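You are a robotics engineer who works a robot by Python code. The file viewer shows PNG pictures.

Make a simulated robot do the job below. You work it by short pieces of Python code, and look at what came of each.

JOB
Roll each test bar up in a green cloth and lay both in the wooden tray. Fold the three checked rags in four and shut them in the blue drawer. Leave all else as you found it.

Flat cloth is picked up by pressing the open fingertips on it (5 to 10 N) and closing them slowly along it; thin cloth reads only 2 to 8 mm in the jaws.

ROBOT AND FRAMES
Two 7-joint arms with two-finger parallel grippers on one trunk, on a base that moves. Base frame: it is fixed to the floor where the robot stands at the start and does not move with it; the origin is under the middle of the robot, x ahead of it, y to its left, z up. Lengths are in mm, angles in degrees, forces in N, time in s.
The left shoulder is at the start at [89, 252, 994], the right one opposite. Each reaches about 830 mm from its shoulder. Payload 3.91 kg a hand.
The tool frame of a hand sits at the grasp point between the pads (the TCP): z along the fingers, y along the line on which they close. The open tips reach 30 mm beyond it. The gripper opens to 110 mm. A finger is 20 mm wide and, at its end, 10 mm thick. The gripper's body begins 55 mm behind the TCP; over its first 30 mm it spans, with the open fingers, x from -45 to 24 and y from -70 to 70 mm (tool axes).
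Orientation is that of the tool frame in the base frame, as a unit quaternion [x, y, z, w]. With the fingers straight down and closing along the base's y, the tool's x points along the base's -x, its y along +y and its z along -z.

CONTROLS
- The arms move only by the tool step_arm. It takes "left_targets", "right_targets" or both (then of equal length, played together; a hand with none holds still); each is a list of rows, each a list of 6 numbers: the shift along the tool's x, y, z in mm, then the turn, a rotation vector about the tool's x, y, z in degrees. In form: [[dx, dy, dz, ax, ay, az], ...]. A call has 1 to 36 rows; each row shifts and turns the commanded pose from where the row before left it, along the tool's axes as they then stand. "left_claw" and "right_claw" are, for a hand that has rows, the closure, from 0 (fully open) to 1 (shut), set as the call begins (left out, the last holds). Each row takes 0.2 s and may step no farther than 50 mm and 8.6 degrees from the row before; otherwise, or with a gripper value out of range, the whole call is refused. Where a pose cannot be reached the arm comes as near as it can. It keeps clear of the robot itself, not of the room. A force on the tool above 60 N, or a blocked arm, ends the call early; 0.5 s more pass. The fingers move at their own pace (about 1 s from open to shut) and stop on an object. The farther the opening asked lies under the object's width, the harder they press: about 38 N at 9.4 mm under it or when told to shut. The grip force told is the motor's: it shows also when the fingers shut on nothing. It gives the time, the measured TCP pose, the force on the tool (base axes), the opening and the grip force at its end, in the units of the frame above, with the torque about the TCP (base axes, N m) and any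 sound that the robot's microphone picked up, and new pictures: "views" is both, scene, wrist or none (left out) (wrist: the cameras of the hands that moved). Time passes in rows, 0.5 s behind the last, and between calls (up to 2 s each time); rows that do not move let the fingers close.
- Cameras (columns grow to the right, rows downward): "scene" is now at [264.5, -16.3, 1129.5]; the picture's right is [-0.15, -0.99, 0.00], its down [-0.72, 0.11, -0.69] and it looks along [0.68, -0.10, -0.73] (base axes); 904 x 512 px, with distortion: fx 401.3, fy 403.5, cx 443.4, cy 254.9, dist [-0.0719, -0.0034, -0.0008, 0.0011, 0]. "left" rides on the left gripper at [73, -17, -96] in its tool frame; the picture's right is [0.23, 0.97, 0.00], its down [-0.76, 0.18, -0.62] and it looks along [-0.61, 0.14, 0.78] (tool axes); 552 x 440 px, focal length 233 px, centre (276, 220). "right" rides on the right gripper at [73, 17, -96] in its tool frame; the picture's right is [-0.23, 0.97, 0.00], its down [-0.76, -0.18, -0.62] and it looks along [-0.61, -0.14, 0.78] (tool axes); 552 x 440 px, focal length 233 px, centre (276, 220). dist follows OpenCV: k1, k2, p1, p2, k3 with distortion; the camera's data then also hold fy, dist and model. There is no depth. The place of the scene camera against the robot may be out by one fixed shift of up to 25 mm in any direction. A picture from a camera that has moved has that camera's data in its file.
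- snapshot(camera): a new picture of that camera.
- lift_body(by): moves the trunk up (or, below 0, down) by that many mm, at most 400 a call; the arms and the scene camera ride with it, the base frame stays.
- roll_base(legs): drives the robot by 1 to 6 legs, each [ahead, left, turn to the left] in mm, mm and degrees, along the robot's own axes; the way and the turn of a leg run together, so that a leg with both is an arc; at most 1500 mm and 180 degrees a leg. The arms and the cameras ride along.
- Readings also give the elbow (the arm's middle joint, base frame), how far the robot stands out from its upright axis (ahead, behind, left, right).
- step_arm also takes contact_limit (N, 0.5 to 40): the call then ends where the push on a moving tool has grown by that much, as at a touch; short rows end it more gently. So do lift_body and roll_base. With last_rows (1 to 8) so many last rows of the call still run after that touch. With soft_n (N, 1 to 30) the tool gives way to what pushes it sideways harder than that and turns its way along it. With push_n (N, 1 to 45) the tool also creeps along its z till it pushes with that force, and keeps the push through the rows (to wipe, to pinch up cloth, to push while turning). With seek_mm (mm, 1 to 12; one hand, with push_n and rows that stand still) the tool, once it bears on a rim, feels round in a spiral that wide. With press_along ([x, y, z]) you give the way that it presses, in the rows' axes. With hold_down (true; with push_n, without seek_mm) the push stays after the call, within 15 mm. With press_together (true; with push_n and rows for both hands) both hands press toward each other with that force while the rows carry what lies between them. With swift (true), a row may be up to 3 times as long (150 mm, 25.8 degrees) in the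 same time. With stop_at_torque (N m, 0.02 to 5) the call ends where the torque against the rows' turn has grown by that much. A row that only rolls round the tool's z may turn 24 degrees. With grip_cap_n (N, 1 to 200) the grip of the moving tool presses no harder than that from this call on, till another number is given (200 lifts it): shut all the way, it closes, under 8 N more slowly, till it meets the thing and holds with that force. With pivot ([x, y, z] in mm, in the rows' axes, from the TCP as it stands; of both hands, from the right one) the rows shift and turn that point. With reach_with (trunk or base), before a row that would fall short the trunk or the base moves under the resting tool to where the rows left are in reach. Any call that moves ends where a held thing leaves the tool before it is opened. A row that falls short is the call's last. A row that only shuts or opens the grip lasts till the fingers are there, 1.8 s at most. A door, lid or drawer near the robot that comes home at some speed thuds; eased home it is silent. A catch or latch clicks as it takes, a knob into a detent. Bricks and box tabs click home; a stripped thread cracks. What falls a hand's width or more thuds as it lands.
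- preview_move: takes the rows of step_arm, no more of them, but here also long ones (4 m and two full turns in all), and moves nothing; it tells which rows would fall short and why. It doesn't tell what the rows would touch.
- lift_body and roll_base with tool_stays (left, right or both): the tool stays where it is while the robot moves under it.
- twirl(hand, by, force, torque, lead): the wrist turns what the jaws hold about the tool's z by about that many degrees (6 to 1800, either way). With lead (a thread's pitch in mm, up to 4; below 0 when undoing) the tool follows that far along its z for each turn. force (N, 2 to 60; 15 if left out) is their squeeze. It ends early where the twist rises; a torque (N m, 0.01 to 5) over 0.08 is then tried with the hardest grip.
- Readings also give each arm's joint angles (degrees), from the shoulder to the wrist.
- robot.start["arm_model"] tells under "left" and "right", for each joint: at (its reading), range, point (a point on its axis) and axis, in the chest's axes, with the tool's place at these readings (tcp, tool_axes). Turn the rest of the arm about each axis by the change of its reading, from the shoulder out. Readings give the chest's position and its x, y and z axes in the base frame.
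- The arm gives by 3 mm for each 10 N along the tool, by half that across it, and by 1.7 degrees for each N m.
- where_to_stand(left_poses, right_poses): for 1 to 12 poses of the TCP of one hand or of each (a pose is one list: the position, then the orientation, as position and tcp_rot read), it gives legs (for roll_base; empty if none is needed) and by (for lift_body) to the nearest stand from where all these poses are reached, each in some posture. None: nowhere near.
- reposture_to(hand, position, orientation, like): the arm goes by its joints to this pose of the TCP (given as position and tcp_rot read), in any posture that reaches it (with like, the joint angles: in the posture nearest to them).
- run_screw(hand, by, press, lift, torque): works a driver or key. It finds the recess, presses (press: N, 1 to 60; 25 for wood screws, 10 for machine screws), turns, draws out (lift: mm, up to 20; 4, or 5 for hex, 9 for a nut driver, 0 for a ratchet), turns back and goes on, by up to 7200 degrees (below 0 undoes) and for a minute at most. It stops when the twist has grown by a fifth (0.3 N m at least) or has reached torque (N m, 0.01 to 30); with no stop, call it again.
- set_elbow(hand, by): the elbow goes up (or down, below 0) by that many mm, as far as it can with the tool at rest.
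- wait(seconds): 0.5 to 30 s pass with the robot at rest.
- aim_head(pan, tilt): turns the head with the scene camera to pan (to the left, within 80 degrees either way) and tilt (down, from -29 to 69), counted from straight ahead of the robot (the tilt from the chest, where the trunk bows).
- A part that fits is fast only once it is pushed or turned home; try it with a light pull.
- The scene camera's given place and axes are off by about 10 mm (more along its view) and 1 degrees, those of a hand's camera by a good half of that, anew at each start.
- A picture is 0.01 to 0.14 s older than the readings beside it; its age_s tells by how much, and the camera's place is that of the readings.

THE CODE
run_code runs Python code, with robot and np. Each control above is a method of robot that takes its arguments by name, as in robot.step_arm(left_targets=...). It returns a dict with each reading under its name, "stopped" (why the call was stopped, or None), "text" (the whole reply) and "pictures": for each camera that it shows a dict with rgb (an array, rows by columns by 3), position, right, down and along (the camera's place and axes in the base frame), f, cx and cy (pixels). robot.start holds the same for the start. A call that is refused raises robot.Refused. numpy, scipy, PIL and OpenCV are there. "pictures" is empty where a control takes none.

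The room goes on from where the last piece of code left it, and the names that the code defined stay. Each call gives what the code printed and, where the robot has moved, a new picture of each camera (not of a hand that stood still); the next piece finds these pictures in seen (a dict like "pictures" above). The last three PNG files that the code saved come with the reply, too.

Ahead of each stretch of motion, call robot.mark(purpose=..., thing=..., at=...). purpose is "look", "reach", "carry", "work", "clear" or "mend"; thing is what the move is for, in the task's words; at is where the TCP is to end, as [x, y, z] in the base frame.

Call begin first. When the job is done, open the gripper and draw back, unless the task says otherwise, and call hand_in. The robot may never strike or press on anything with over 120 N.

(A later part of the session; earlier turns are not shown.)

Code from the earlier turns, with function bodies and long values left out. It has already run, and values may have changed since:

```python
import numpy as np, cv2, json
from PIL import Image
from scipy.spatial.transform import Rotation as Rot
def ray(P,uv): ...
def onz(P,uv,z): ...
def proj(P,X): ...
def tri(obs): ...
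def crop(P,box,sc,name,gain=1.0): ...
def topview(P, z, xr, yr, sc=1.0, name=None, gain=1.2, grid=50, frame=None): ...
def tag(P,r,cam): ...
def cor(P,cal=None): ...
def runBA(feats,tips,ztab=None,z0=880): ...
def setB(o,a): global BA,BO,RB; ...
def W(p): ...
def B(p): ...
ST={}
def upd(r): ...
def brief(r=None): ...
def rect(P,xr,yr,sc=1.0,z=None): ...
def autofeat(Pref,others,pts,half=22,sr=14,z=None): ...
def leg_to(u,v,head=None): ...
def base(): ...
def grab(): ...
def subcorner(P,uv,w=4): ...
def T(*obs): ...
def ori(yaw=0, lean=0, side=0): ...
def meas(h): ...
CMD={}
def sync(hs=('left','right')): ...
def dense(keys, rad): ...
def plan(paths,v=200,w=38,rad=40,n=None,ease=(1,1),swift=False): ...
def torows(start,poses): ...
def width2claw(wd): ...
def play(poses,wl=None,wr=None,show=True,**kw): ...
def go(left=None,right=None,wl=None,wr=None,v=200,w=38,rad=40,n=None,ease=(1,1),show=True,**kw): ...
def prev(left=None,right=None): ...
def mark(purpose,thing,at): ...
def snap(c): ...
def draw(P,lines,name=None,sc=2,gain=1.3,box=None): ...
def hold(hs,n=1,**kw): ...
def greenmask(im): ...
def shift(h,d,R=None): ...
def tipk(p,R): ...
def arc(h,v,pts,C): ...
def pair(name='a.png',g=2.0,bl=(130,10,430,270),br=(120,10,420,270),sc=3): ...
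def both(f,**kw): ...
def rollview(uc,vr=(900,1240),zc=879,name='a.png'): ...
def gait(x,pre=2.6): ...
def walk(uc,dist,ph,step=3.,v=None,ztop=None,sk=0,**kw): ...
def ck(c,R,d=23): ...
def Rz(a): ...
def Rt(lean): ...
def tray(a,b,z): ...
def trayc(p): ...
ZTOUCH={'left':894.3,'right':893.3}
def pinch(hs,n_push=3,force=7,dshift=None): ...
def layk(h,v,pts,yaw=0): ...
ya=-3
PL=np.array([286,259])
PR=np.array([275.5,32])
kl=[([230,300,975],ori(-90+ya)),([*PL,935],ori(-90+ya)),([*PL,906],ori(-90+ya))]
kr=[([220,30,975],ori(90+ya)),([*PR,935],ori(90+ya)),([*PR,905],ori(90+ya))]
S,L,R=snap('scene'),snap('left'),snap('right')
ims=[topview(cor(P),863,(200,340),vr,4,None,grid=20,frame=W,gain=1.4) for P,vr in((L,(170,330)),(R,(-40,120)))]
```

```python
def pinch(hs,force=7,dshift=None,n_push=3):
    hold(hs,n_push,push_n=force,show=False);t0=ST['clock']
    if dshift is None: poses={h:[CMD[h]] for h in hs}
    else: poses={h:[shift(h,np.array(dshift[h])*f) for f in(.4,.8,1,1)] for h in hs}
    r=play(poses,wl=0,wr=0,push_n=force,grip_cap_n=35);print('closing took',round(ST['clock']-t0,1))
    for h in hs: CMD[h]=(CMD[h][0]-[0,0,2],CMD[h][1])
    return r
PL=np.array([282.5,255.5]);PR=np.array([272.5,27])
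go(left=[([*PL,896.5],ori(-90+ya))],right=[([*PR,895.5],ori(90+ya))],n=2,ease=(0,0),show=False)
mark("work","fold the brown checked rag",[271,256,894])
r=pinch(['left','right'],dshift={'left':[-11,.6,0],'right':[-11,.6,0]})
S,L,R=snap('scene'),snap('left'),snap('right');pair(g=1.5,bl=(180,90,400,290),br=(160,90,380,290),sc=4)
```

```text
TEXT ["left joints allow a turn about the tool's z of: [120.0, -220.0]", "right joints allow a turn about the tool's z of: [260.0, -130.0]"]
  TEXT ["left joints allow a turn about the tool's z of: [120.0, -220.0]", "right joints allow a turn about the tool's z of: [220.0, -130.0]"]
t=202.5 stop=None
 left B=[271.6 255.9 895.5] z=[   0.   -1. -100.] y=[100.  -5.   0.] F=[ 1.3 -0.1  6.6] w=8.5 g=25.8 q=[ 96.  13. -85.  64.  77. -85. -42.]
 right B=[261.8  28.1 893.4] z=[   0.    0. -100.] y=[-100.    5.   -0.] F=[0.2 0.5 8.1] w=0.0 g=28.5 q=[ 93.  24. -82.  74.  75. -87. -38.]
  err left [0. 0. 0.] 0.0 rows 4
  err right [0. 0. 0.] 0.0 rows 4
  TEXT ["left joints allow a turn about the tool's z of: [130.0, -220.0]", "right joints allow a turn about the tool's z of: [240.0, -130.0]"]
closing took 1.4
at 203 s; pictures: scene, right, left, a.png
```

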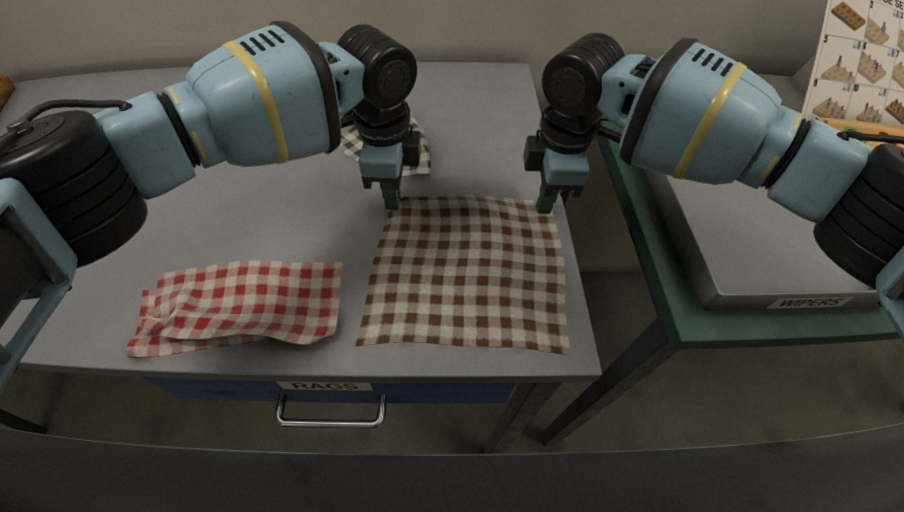

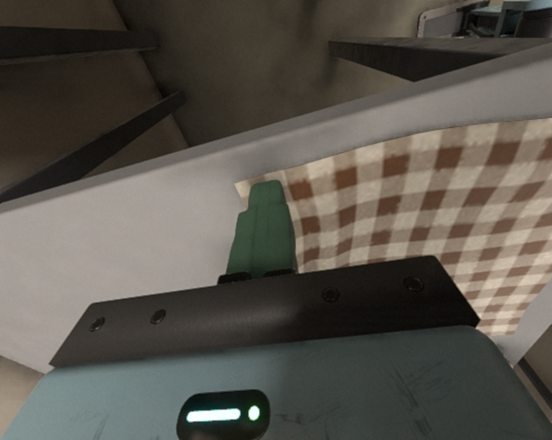

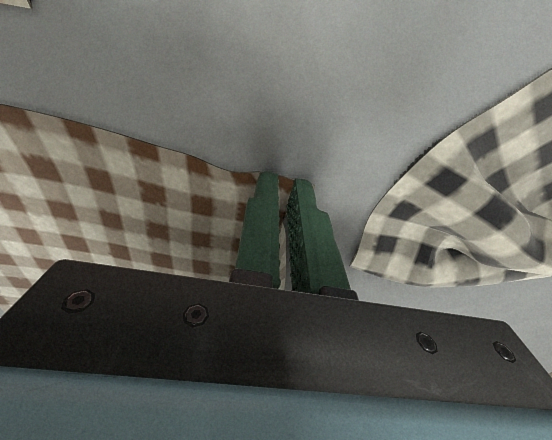

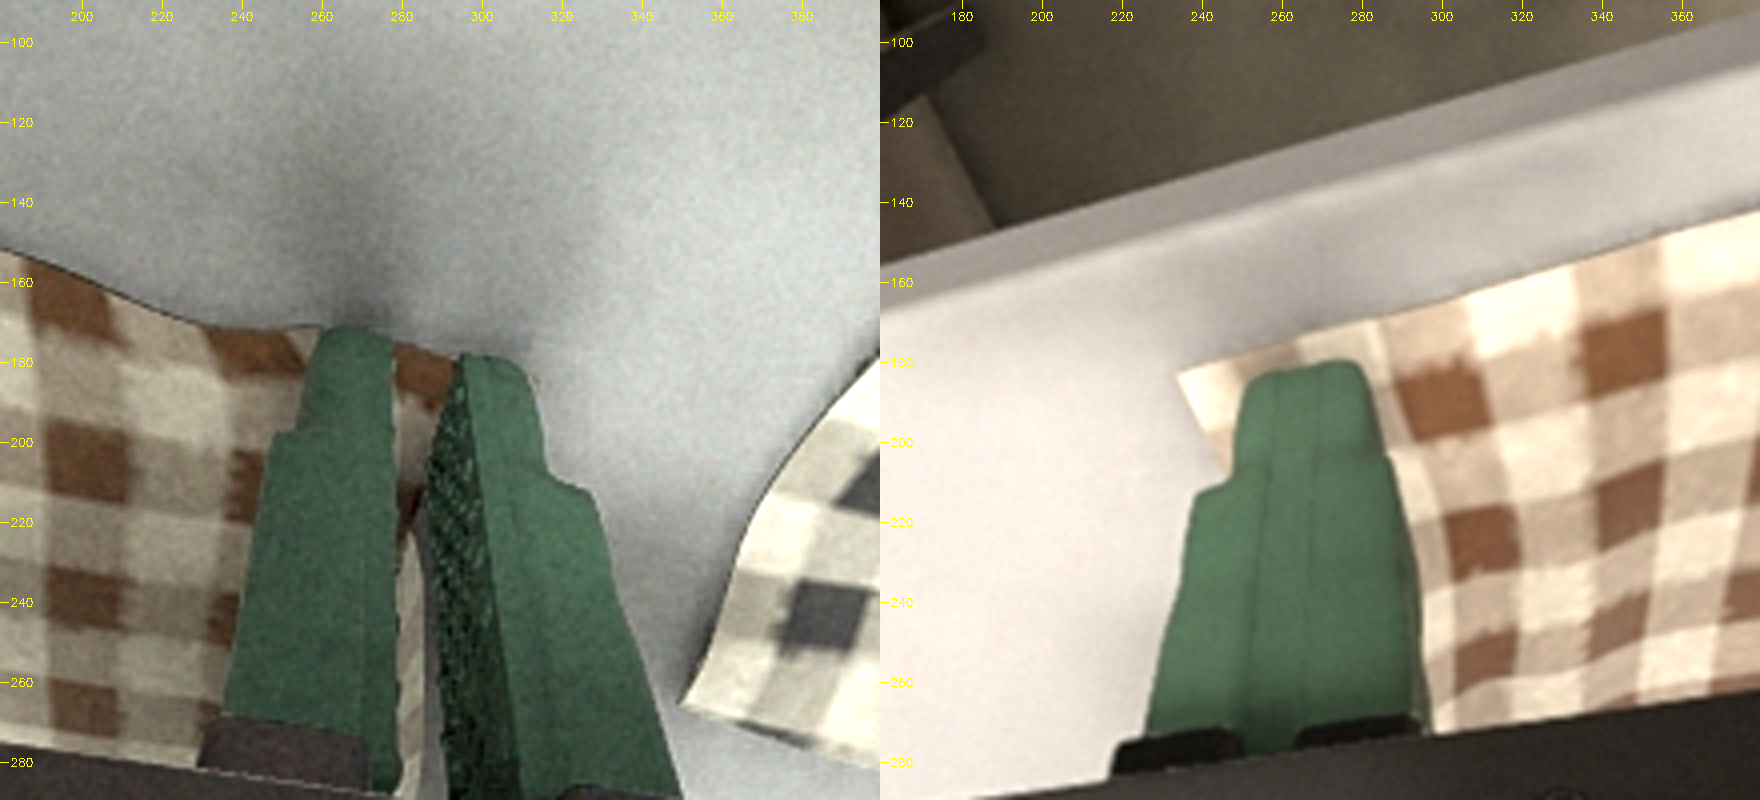

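```python
r=upd(robot.wait(seconds=0.5));brief()
S,L,R=snap('scene'),snap('left'),snap('right');pair(g=1.5,bl=(180,90,400,290),br=(160,90,380,290),sc=4)
topview(cor(S),863,(10,330),(-10,310),3.5,'b.png',grid=20,frame=W,gain=1.4);
```

```text
t=203.0 stop=None
 left B=[271.6 255.9 895.5] z=[   0.   -1. -100.] y=[100.  -5.   0.] F=[ 1.2 -0.1  6.6] w=8.5 g=26.1 q=[ 96.  13. -85.  64.  77. -85. -42.]
 right B=[261.8  28.2 893.4] z=[   0.    0. -100.] y=[-100.    5.   -0.] F=[0.5 0.4 7.9] w=0.0 g=28.2 q=[ 93.  24. -82.  74.  75. -87. -38.]
at 203 s; pictures: scene, a.png, b.png
```

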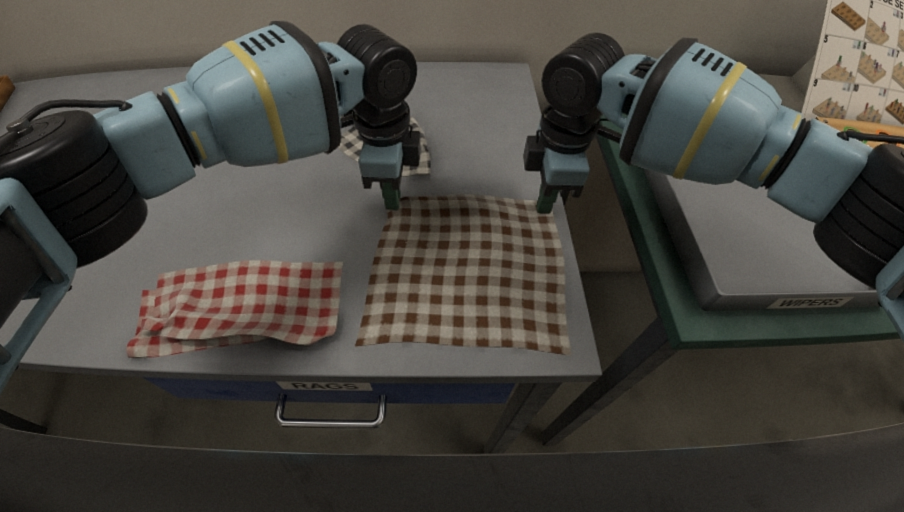

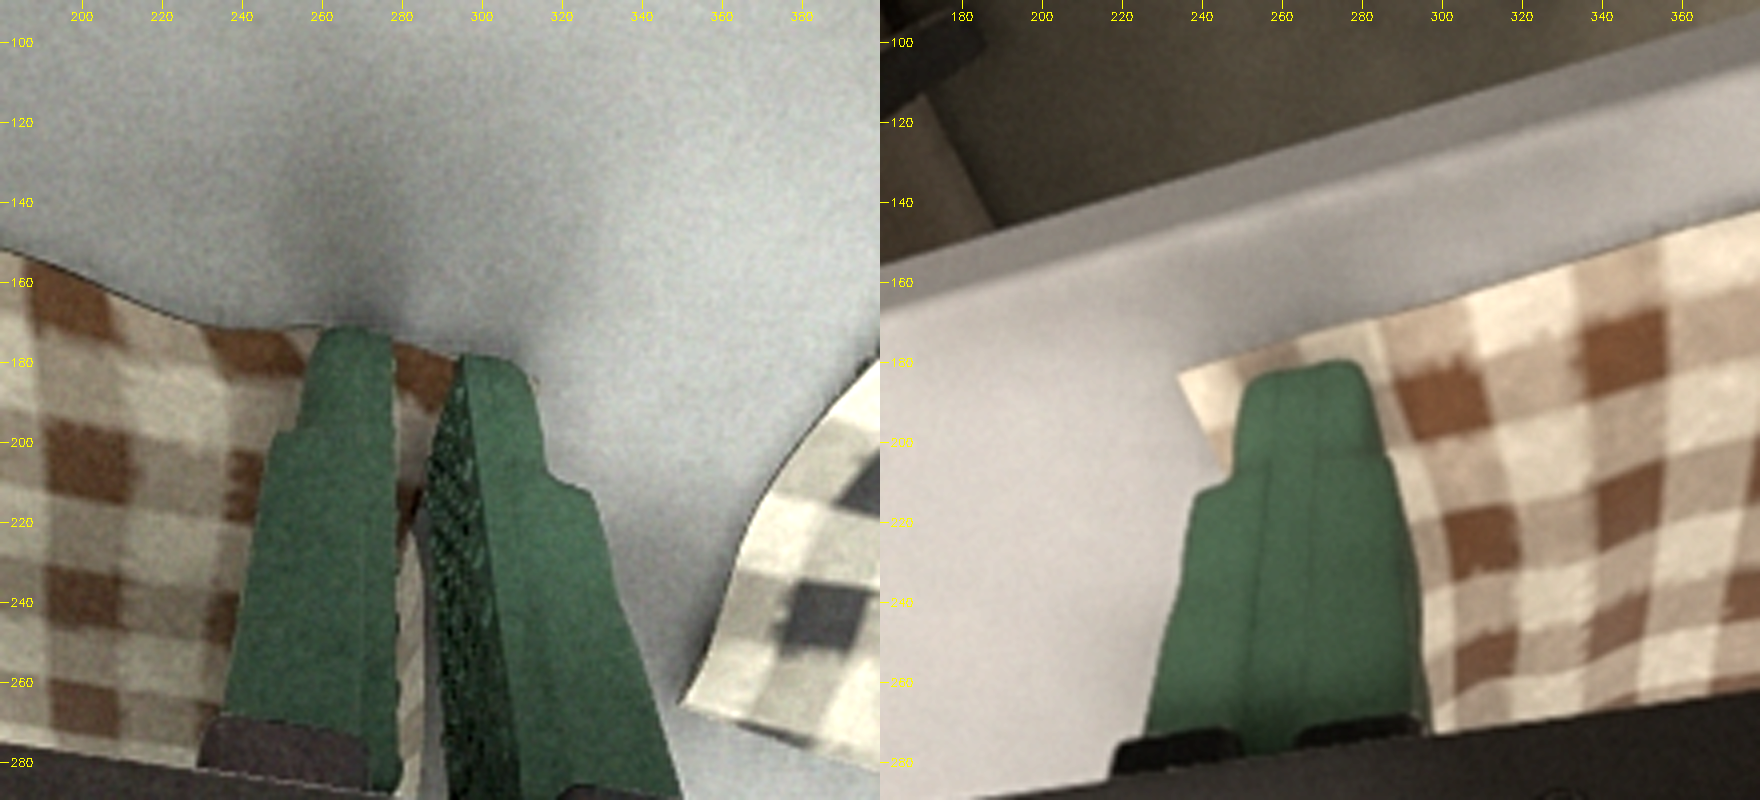

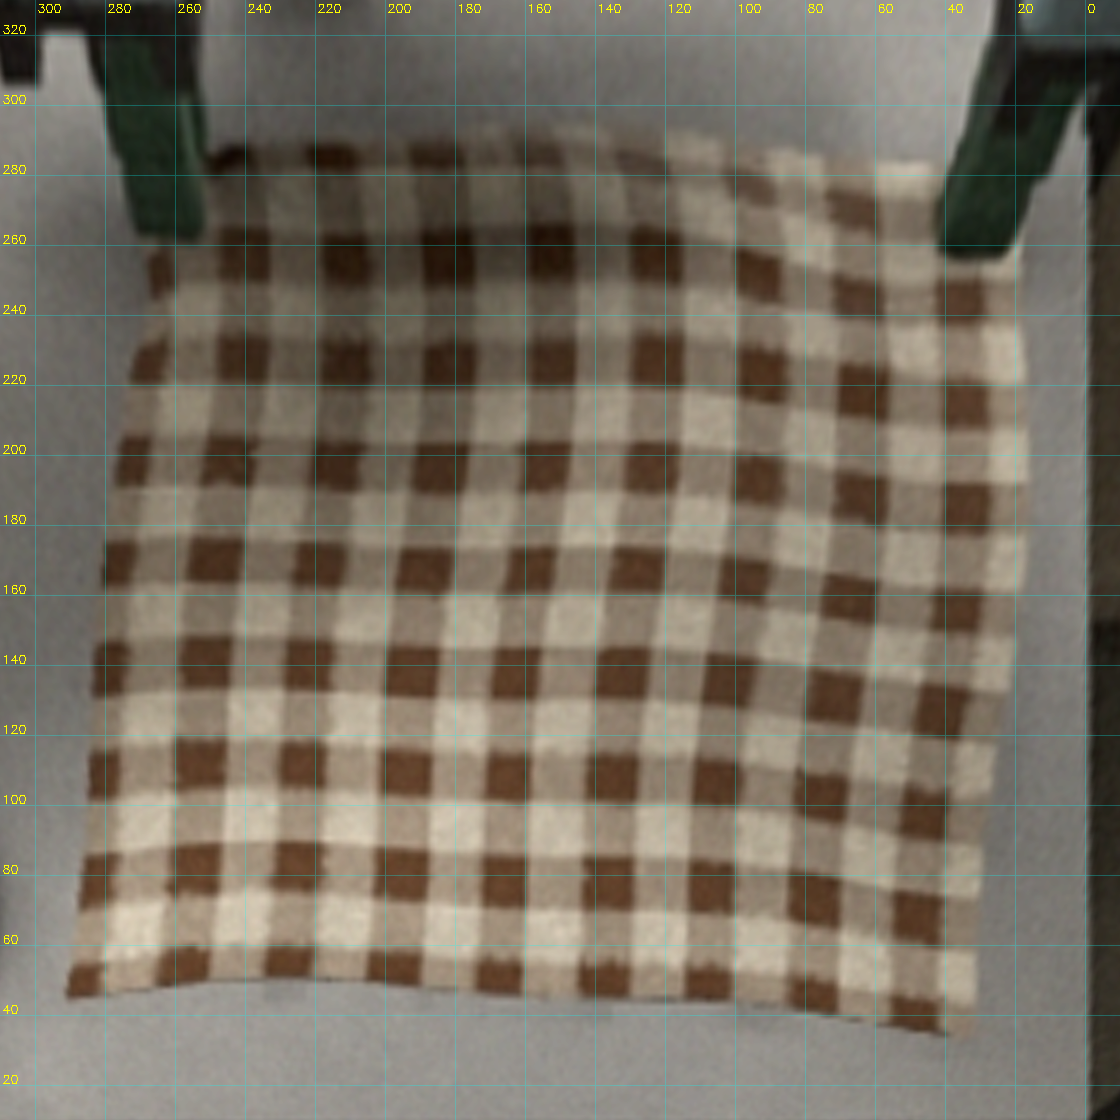

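```python
mark("mend","brown checked rag",[273,256,906])
go(left=[([272,256,901],ori(-90+ya))],right=[([262,28,900],ori(90+ya))],n=1,show=False)
go(left=[([273,256,906],ori(-90+ya))],right=[([263,28,905],ori(90+ya))],n=2,wl=46,wr=46)
S,L,R=snap('scene'),snap('left'),snap('right')
ims=[topview(cor(P),863,(200,340),vr,4,None,grid=20,frame=W,gain=1.4) for P,vr in((L,(170,330)),(R,(-40,120)))]
Image.fromarray(np.hstack(ims)).save('a.png')
```

```text
TEXT ["left joints allow a turn about the tool's z of: [130.0, -220.0]", "right joints allow a turn about the tool's z of: [230.0, -130.0]"]
t=205.2 stop=None
 left B=[272.4 256.2 903.4] z=[  -0.    0. -100.] y=[100.  -5.  -1.] F=[-0.3  0.5  0.2] w=45.9 g=0.2 q=[ 97.  13. -85.  64.  77. -86. -42.]
 right B=[263.   27.1 903.9] z=[  -0.   -0. -100.] y=[-100.    5.    0.] F=[-0.   0.1  0.5] w=45.9 g=0.1 q=[ 94.  24. -81.  74.  75. -88. -38.]
  err left [-0.6  0.2 -2.6] 0.3 rows 2
  err right [ 0.  -0.9 -1.1] 0.1 rows 2
  TEXT ["left joints allow a turn about the tool's z of: [130.0, -220.0]", "right joints allow a turn about the tool's z of: [230.0, -130.0]"]
at 205 s; pictures: scene, right, left, a.png
```

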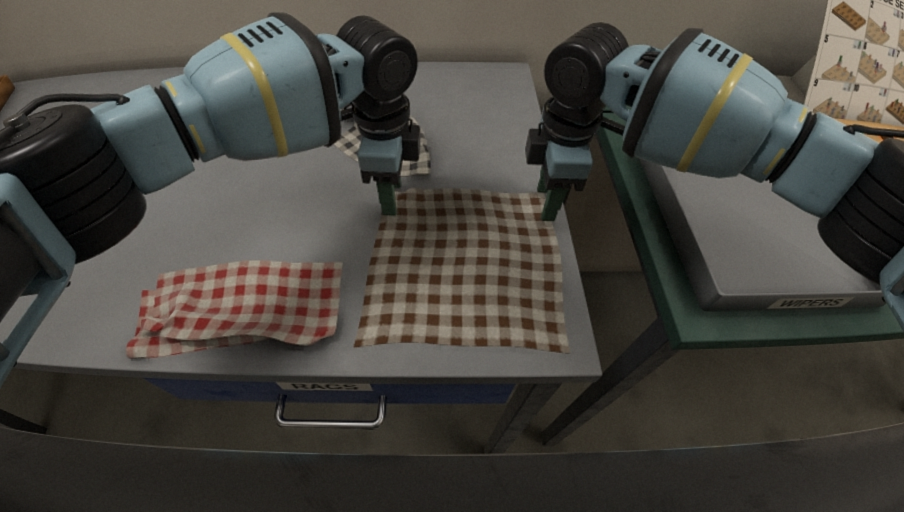

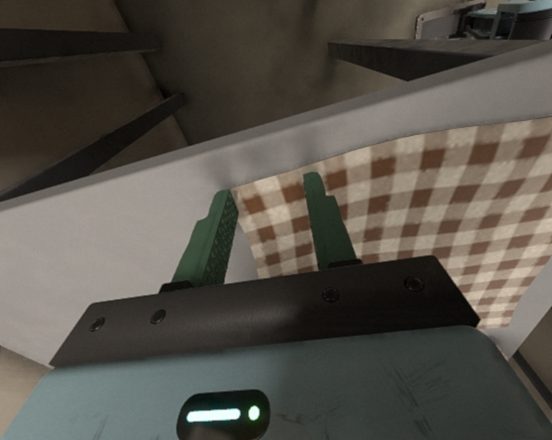

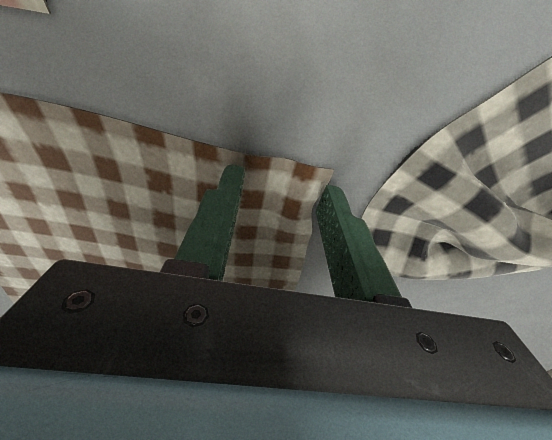

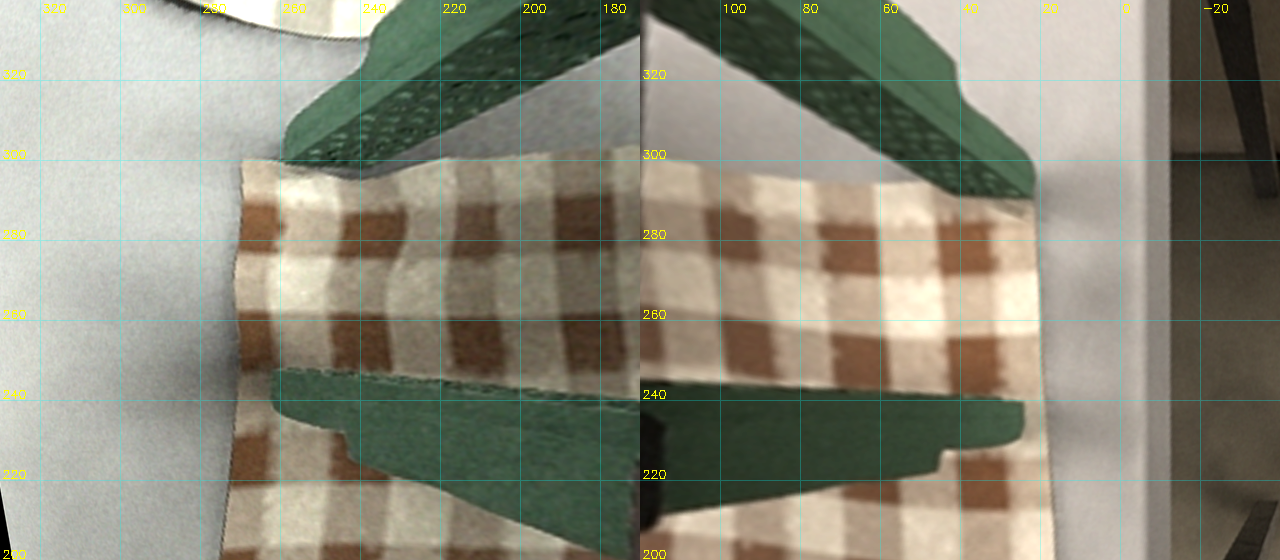

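```python
sync()
go(left=[([272.5,255.5,896.5],ori(-90+ya))],right=[([266,34,895.5],ori(90+ya))],n=2,ease=(0,0),show=False)
mark("work","fold the brown checked rag",[254,256,894])
r=pinch(['left','right'],dshift={'left':[-18,1,0],'right':[-18,1,0]})
S,L,R=snap('scene'),snap('left'),snap('right');pair(g=1.5,bl=(180,90,400,290),br=(160,90,380,290),sc=4)
```

```text
TEXT ["left joints allow a turn about the tool's z of: [130.0, -220.0]", "right joints allow a turn about the tool's z of: [240.0, -130.0]"]
  TEXT ["left joints allow a turn about the tool's z of: [130.0, -220.0]", "right joints allow a turn about the tool's z of: [250.0, -130.0]"]
t=208.0 stop=None
 left B=[253.8 256.2 895. ] z=[   0.    0. -100.] y=[100.  -5.   0.] F=[ 0.2 -0.2  7.8] w=2.6 g=37.9 q=[ 95.  15. -85.  70.  76. -86. -39.]
 right B=[247.8  35.6 893.6] z=[   0.    0. -100.] y=[-100.    6.   -0.] F=[-0.3 -0.5  6.1] w=2.2 g=33.9 q=[ 92.  25. -81.  77.  74. -88. -35.]
  err left [0. 0. 0.] 0.0 rows 4
  err right [0. 0. 0.] 0.0 rows 4
  TEXT ["left joints allow a turn about the tool's z of: [130.0, -250.0]", "right joints allow a turn about the tool's z of: [230.0, -130.0]"]
closing took 1.3
at 208 s; pictures: scene, right, left, a.png
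```

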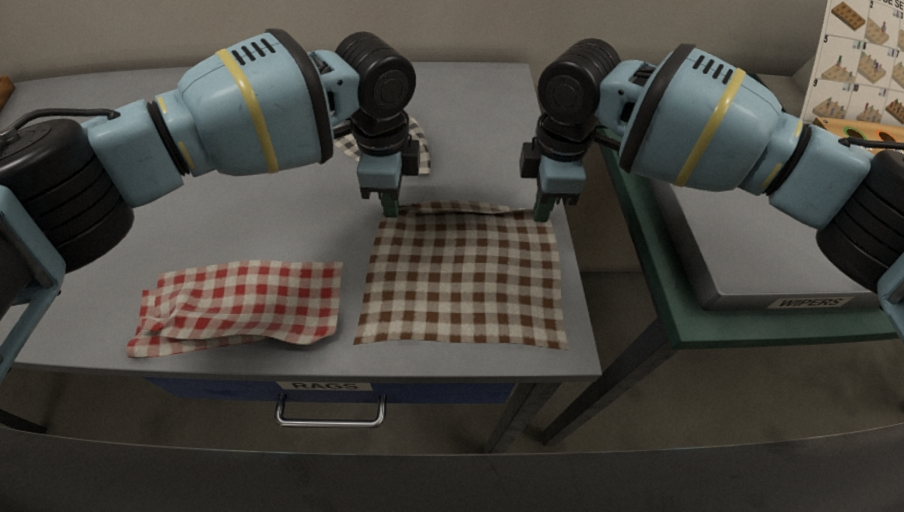

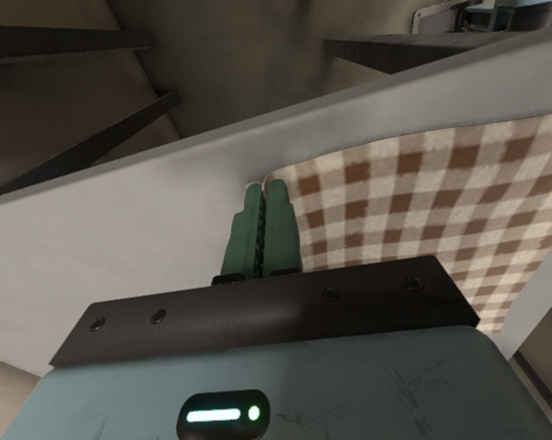

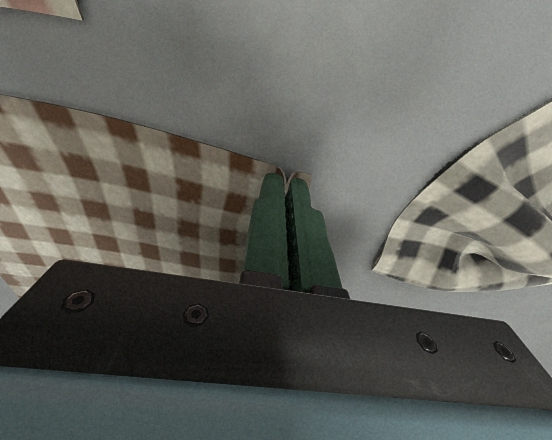

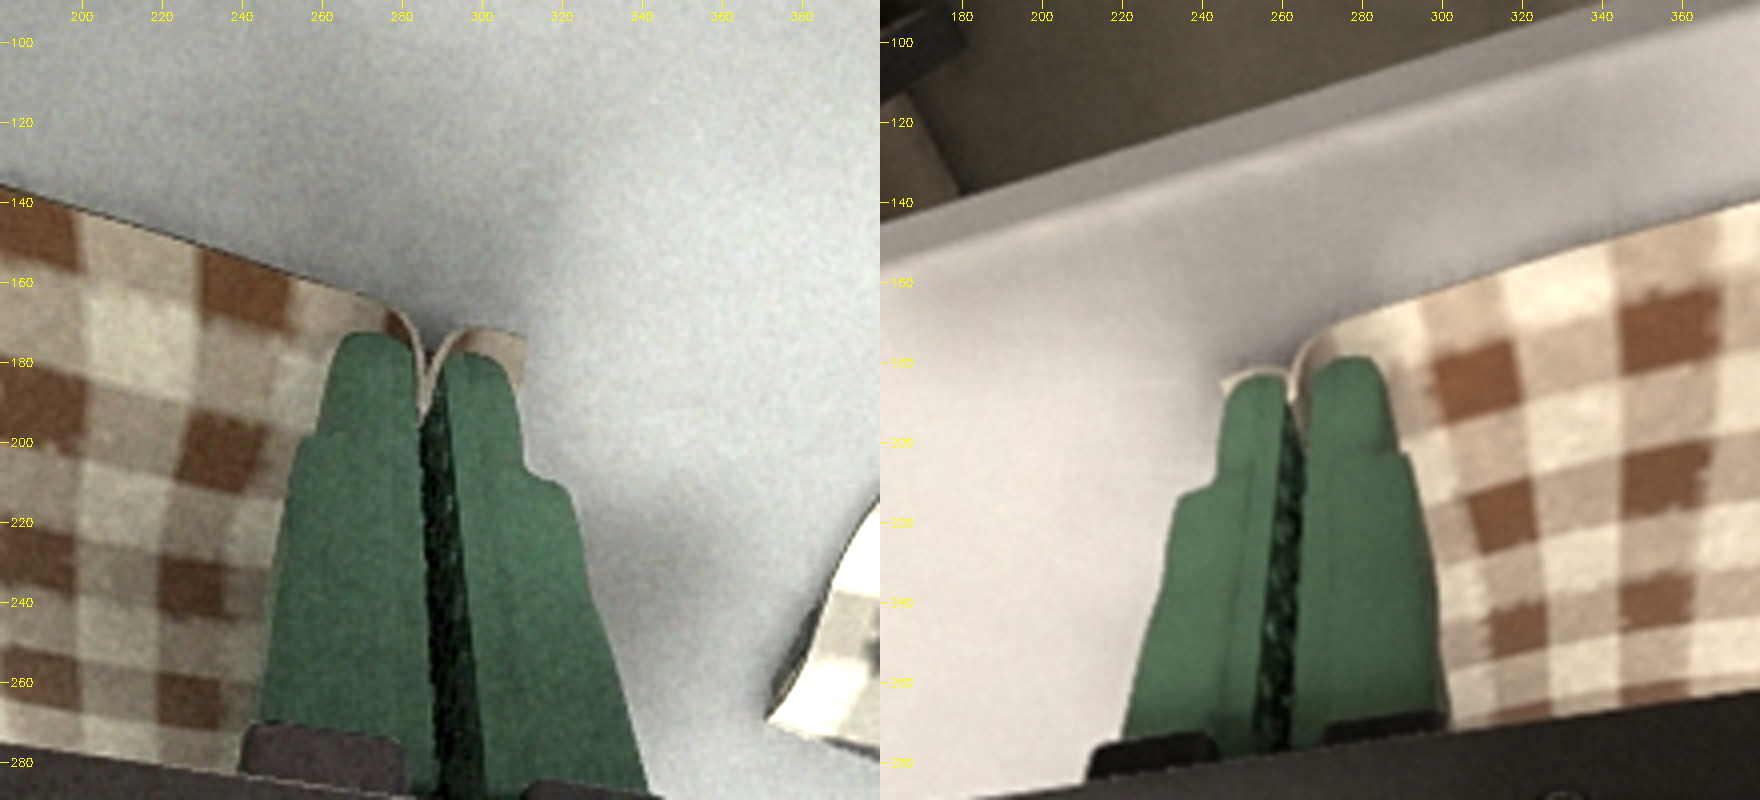

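```python
def foldk(h,p0,p1,yaw,prof):
    p0=np.array(p0,float);p1=np.array(p1,float);d=(p1-p0)/np.linalg.norm(p1-p0);ax=np.array([-d[1],d[0],0])
    R0=ori(yaw)
    return [tipk([*(p0+f*(p1-p0)),ZTOUCH[h]-30+z],Rot.from_rotvec(ax*np.radians(l)).as_matrix()@R0) for f,z,l in prof]
prof=[(.08,38,4),(.3,68,12),(.54,76,22),(.77,60,32),(.94,30,40),(1,13,44)]
kl=foldk('left',(254,256),(98,267.5),-93,prof);kr=foldk('right',(248,35.6),(90,47),87,prof)
r_=prev(left=kl,right=kr)
if 'every row' in r_['text']:
    mark("work","fold the brown checked rag",kl[-1][0])
    go(left=kl,right=kr,v=100,w=30,rad=20)
    S,L,R=snap('scene'),snap('left'),snap('right');pair(g=1.3,bl=(140,60,460,300),br=(90,60,410,300))
```

```text
every row is in reach
t=211.3 stop=None
 left B=[ 77.9 269.8 898.4] z=[ 69.  -5. -72.] y=[72. -3. 69.] F=[-0.8 -0.7 -0.1] w=2.6 g=37.3 q=[  87.   32. -104.  134.   15.  -95.   12.]
 right B=[ 68.5  48.4 897.4] z=[ 69.  -5. -72.] y=[-72.   3. -69.] F=[ 1.4 -0.2  0. ] w=2.2 g=34.0 q=[  83.   36. -101.  137.   13. -101.   14.]
  err left [ 0.7  0.7 -0.5] 0.1 rows 14
  err right [-0.7 -0.1 -0.5] 0.3 rows 14
  TEXT ["left joints allow a turn about the tool's z of: [230.0, -240.0]", "right joints allow a turn about the tool's z of: [240.0, -230.0]"]
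at 211 s; pictures: scene, right, left, a.png
```

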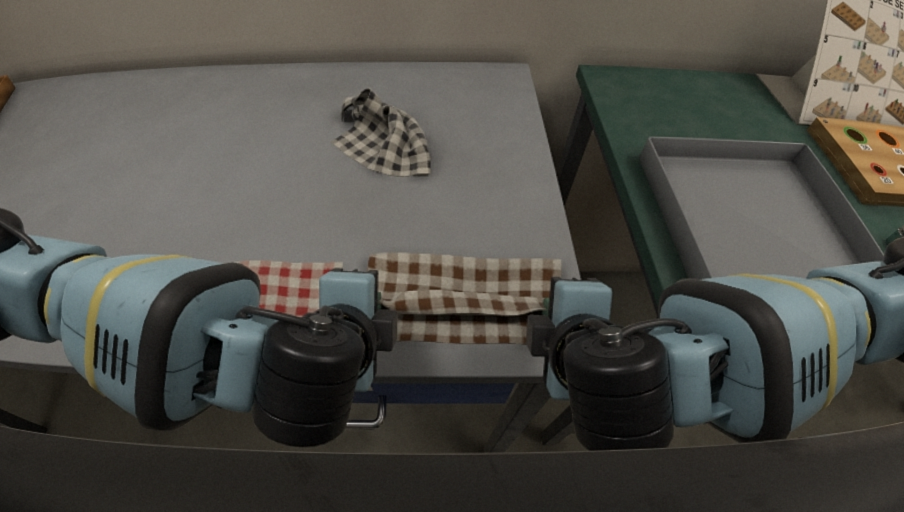

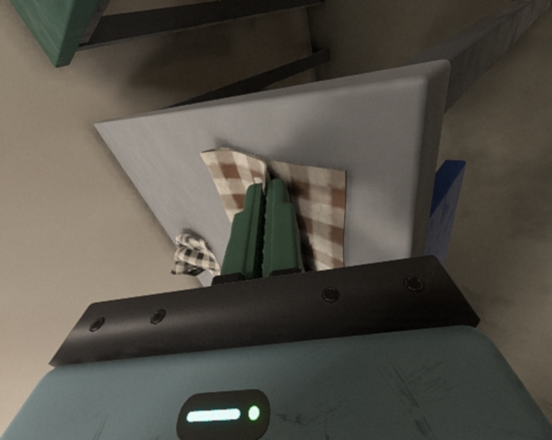

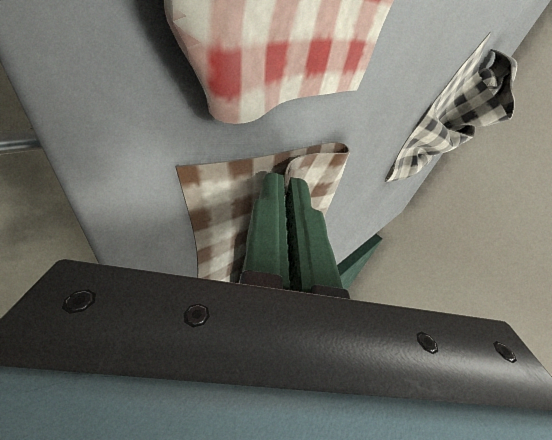

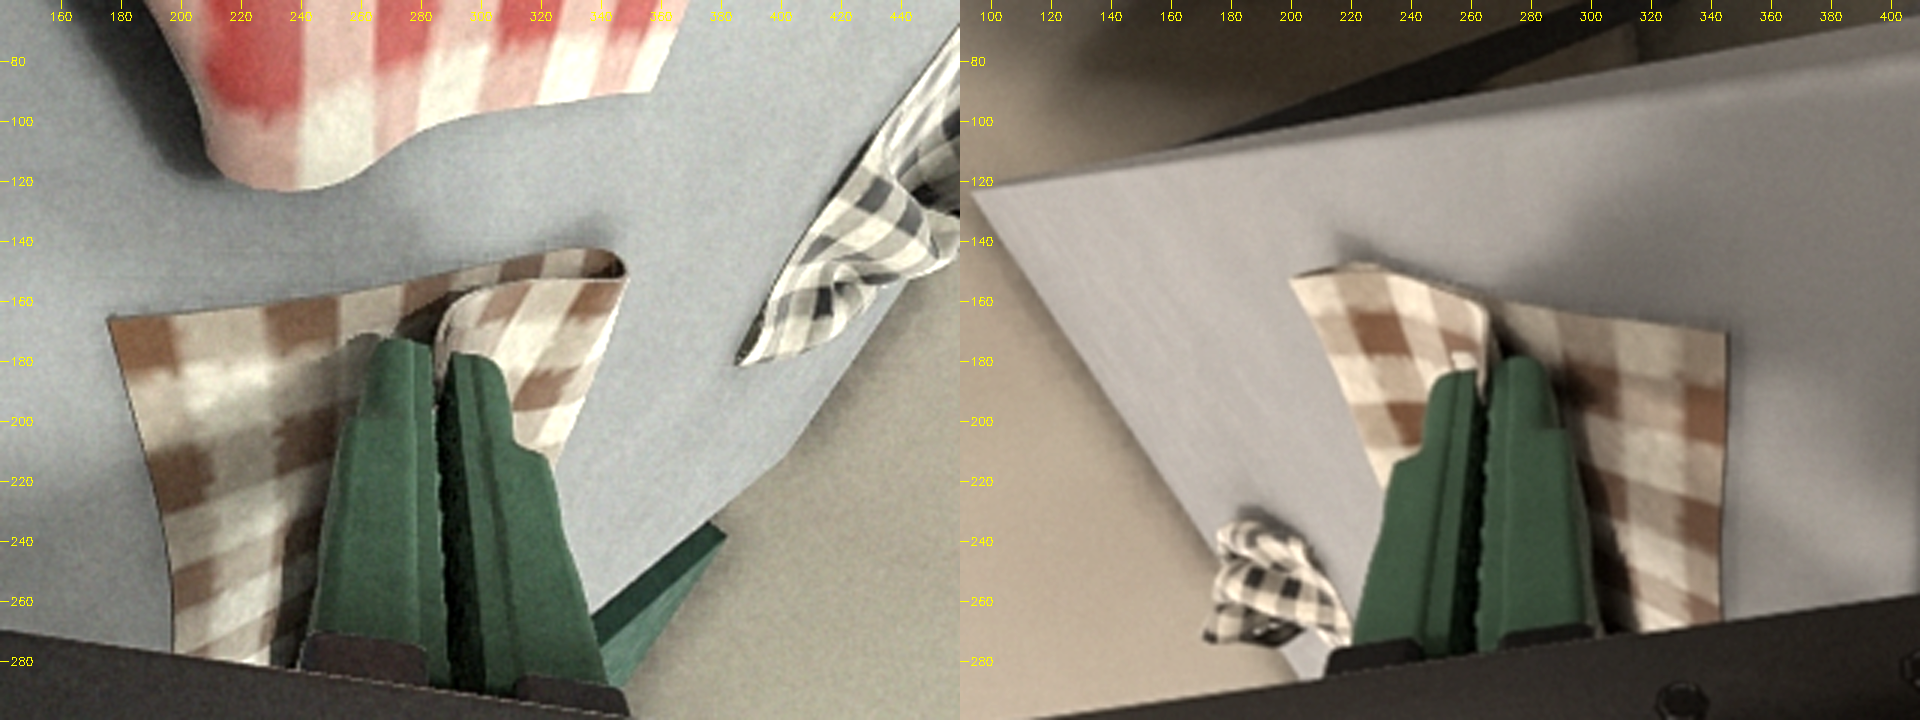

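```python
mark("clear","brown checked rag",[70,268,915])
go(left=[shift('left',[0,0,9])],right=[shift('right',[0,0,9])],n=2,ease=(0,0),wl=30,wr=30,show=False)
go(left=[shift('left',[-14,0,4])],right=[shift('right',[-14,0,4])],n=2,ease=(0,0))
S,L,R=snap('scene'),snap('left'),snap('right');pair(g=1.3,bl=(140,60,460,300),br=(90,60,410,300))
```

```text
TEXT ["left joints allow a turn about the tool's z of: [230.0, -240.0]", "right joints allow a turn about the tool's z of: [240.0, -230.0]"]
t=213.0 stop=None
 left B=[ 64.7 269.9 910.2] z=[ 69.  -5. -72.] y=[72. -3. 69.] F=[-1.  -0.1 -0.2] w=29.6 g=0.0 q=[  87.   32. -103.  137.   16.  -98.   13.]
 right B=[ 55.4  47.6 910.6] z=[ 69.  -5. -72.] y=[-72.   3. -69.] F=[ 1.4 -0.9  0.1] w=30.3 g=0.0 q=[  83.   36. -100.  140.   14. -105.   14.]
  err left [ 1.5  0.9 -1.7] 0.1 rows 2
  err right [ 0.2 -0.9 -0.3] 0.3 rows 2
  TEXT ["left joints allow a turn about the tool's z of: [240.0, -240.0]", "right joints allow a turn about the tool's z of: [240.0, -240.0]"]
at 213 s; pictures: scene, right, left, a.png
```

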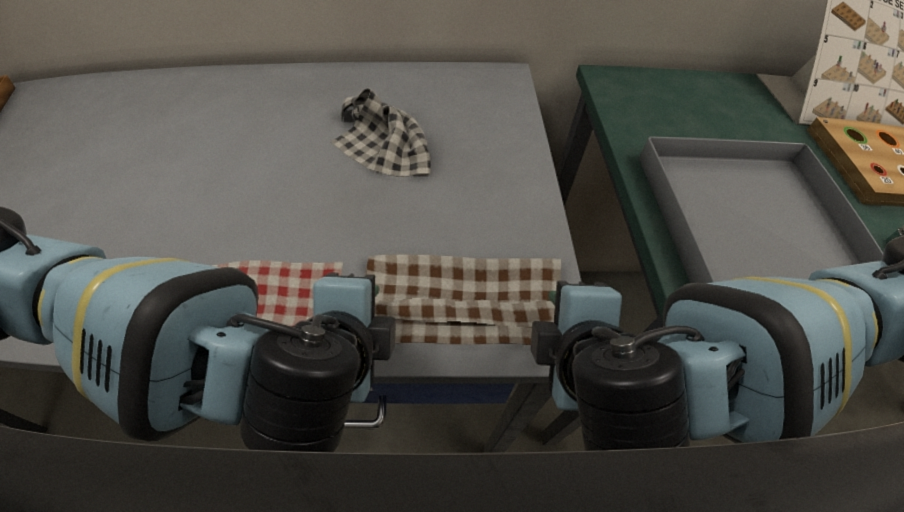

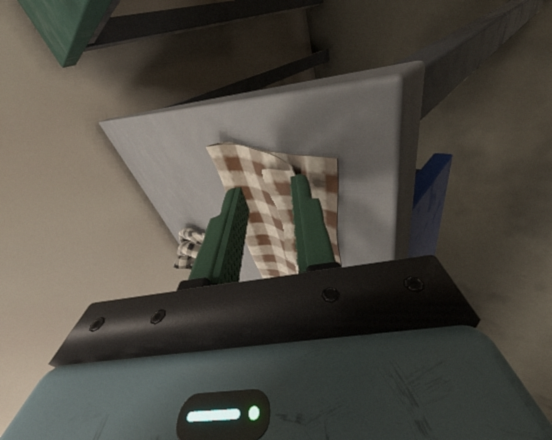

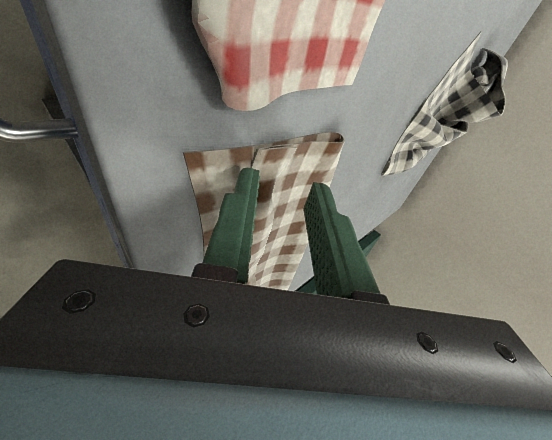

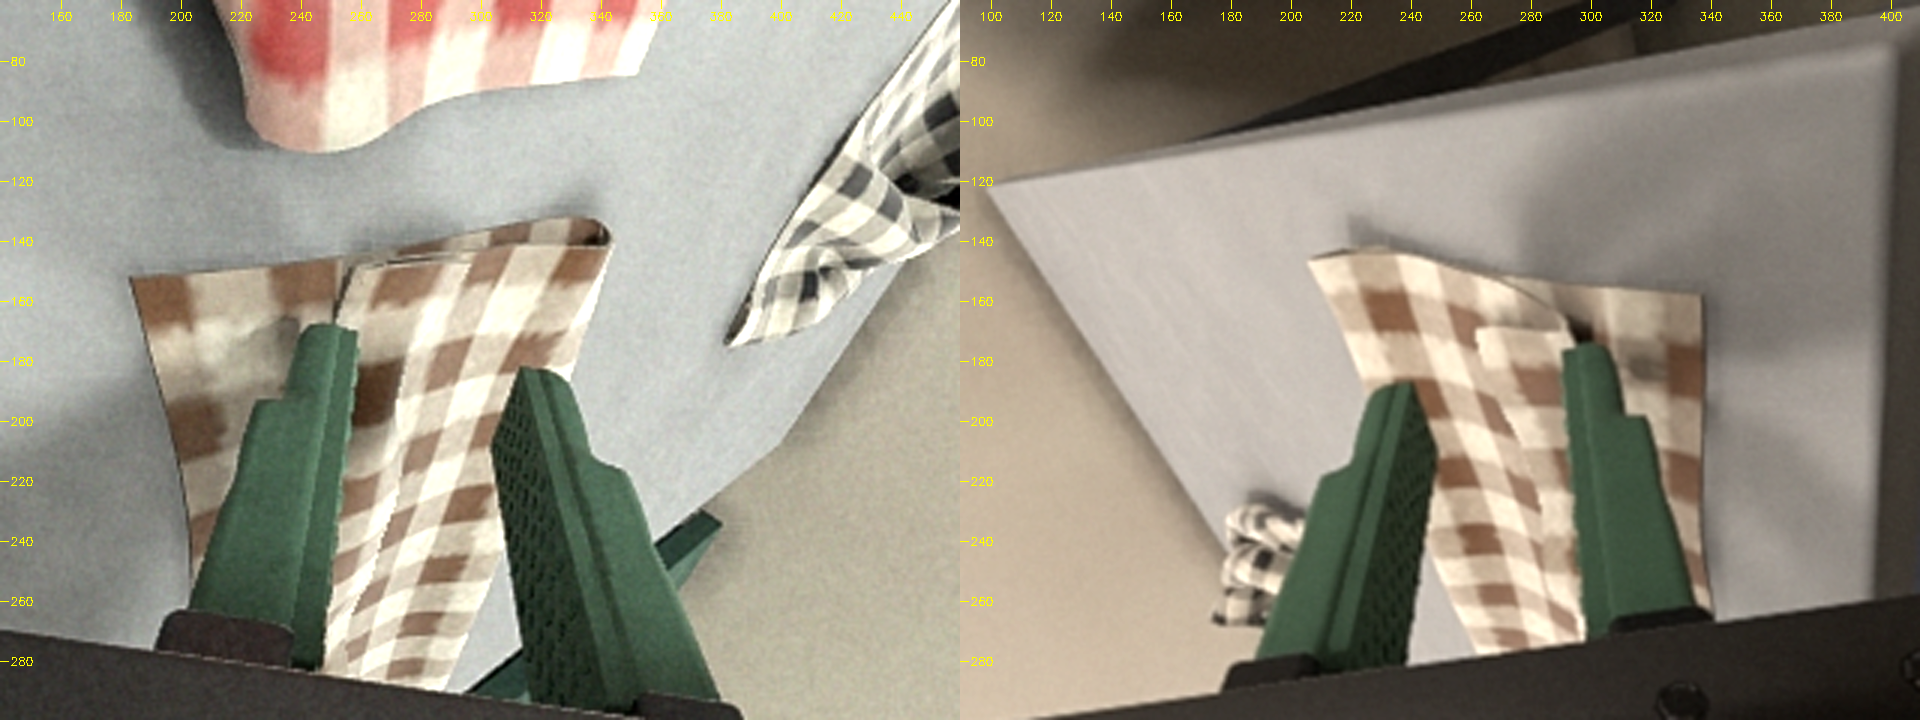

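```python
sync()
mark("mend","brown checked rag",[101,268,910])
go(left=[([85,269,915],ori(-93,-22)),([101,268,910],ori(-93))],right=[([76,47,915],ori(87,-22)),([93,47,909],ori(87))],wl=52,wr=52,v=80,w=38)
S,L,R=snap('scene'),snap('left'),snap('right')
ims=[topview(cor(P),865,(20,200),vr,4,None,grid=20,frame=W,gain=1.4) for P,vr in((L,(170,330)),(R,(-10,150)))]
Image.fromarray(np.vstack([np.hstack(ims),topview(cor(S),865,(20,200),(-10,310),4,None,grid=20,frame=W,gain=1.4)])).save('a.png')
```

```text
t=215.0 stop=None
 left B=[100.6 266.9 910.4] z=[  -0.   -0. -100.] y=[100.  -5.  -0.] F=[-0.3  0.6  0.2] w=51.4 g=0.0 q=[ 92.  29. -86. 111.  74. -91. -12.]
 right B=[ 92.3  47.8 909.1] z=[  -0.    0. -100.] y=[-100.    5.    0.] F=[-0.  -0.2  0.3] w=52.5 g=0.1 q=[ 89.  36. -83. 116.  73. -92.  -9.]
  err left [-0.4 -1.1  0.4] 0.2 rows 8
  err right [-0.7  0.8  0.1] 0.2 rows 8
  TEXT ["left joints allow a turn about the tool's z of: [160.0, -190.0]", "right joints allow a turn about the tool's z of: [190.0, -160.0]"]
at 215 s; pictures: scene, right, left, a.png
```

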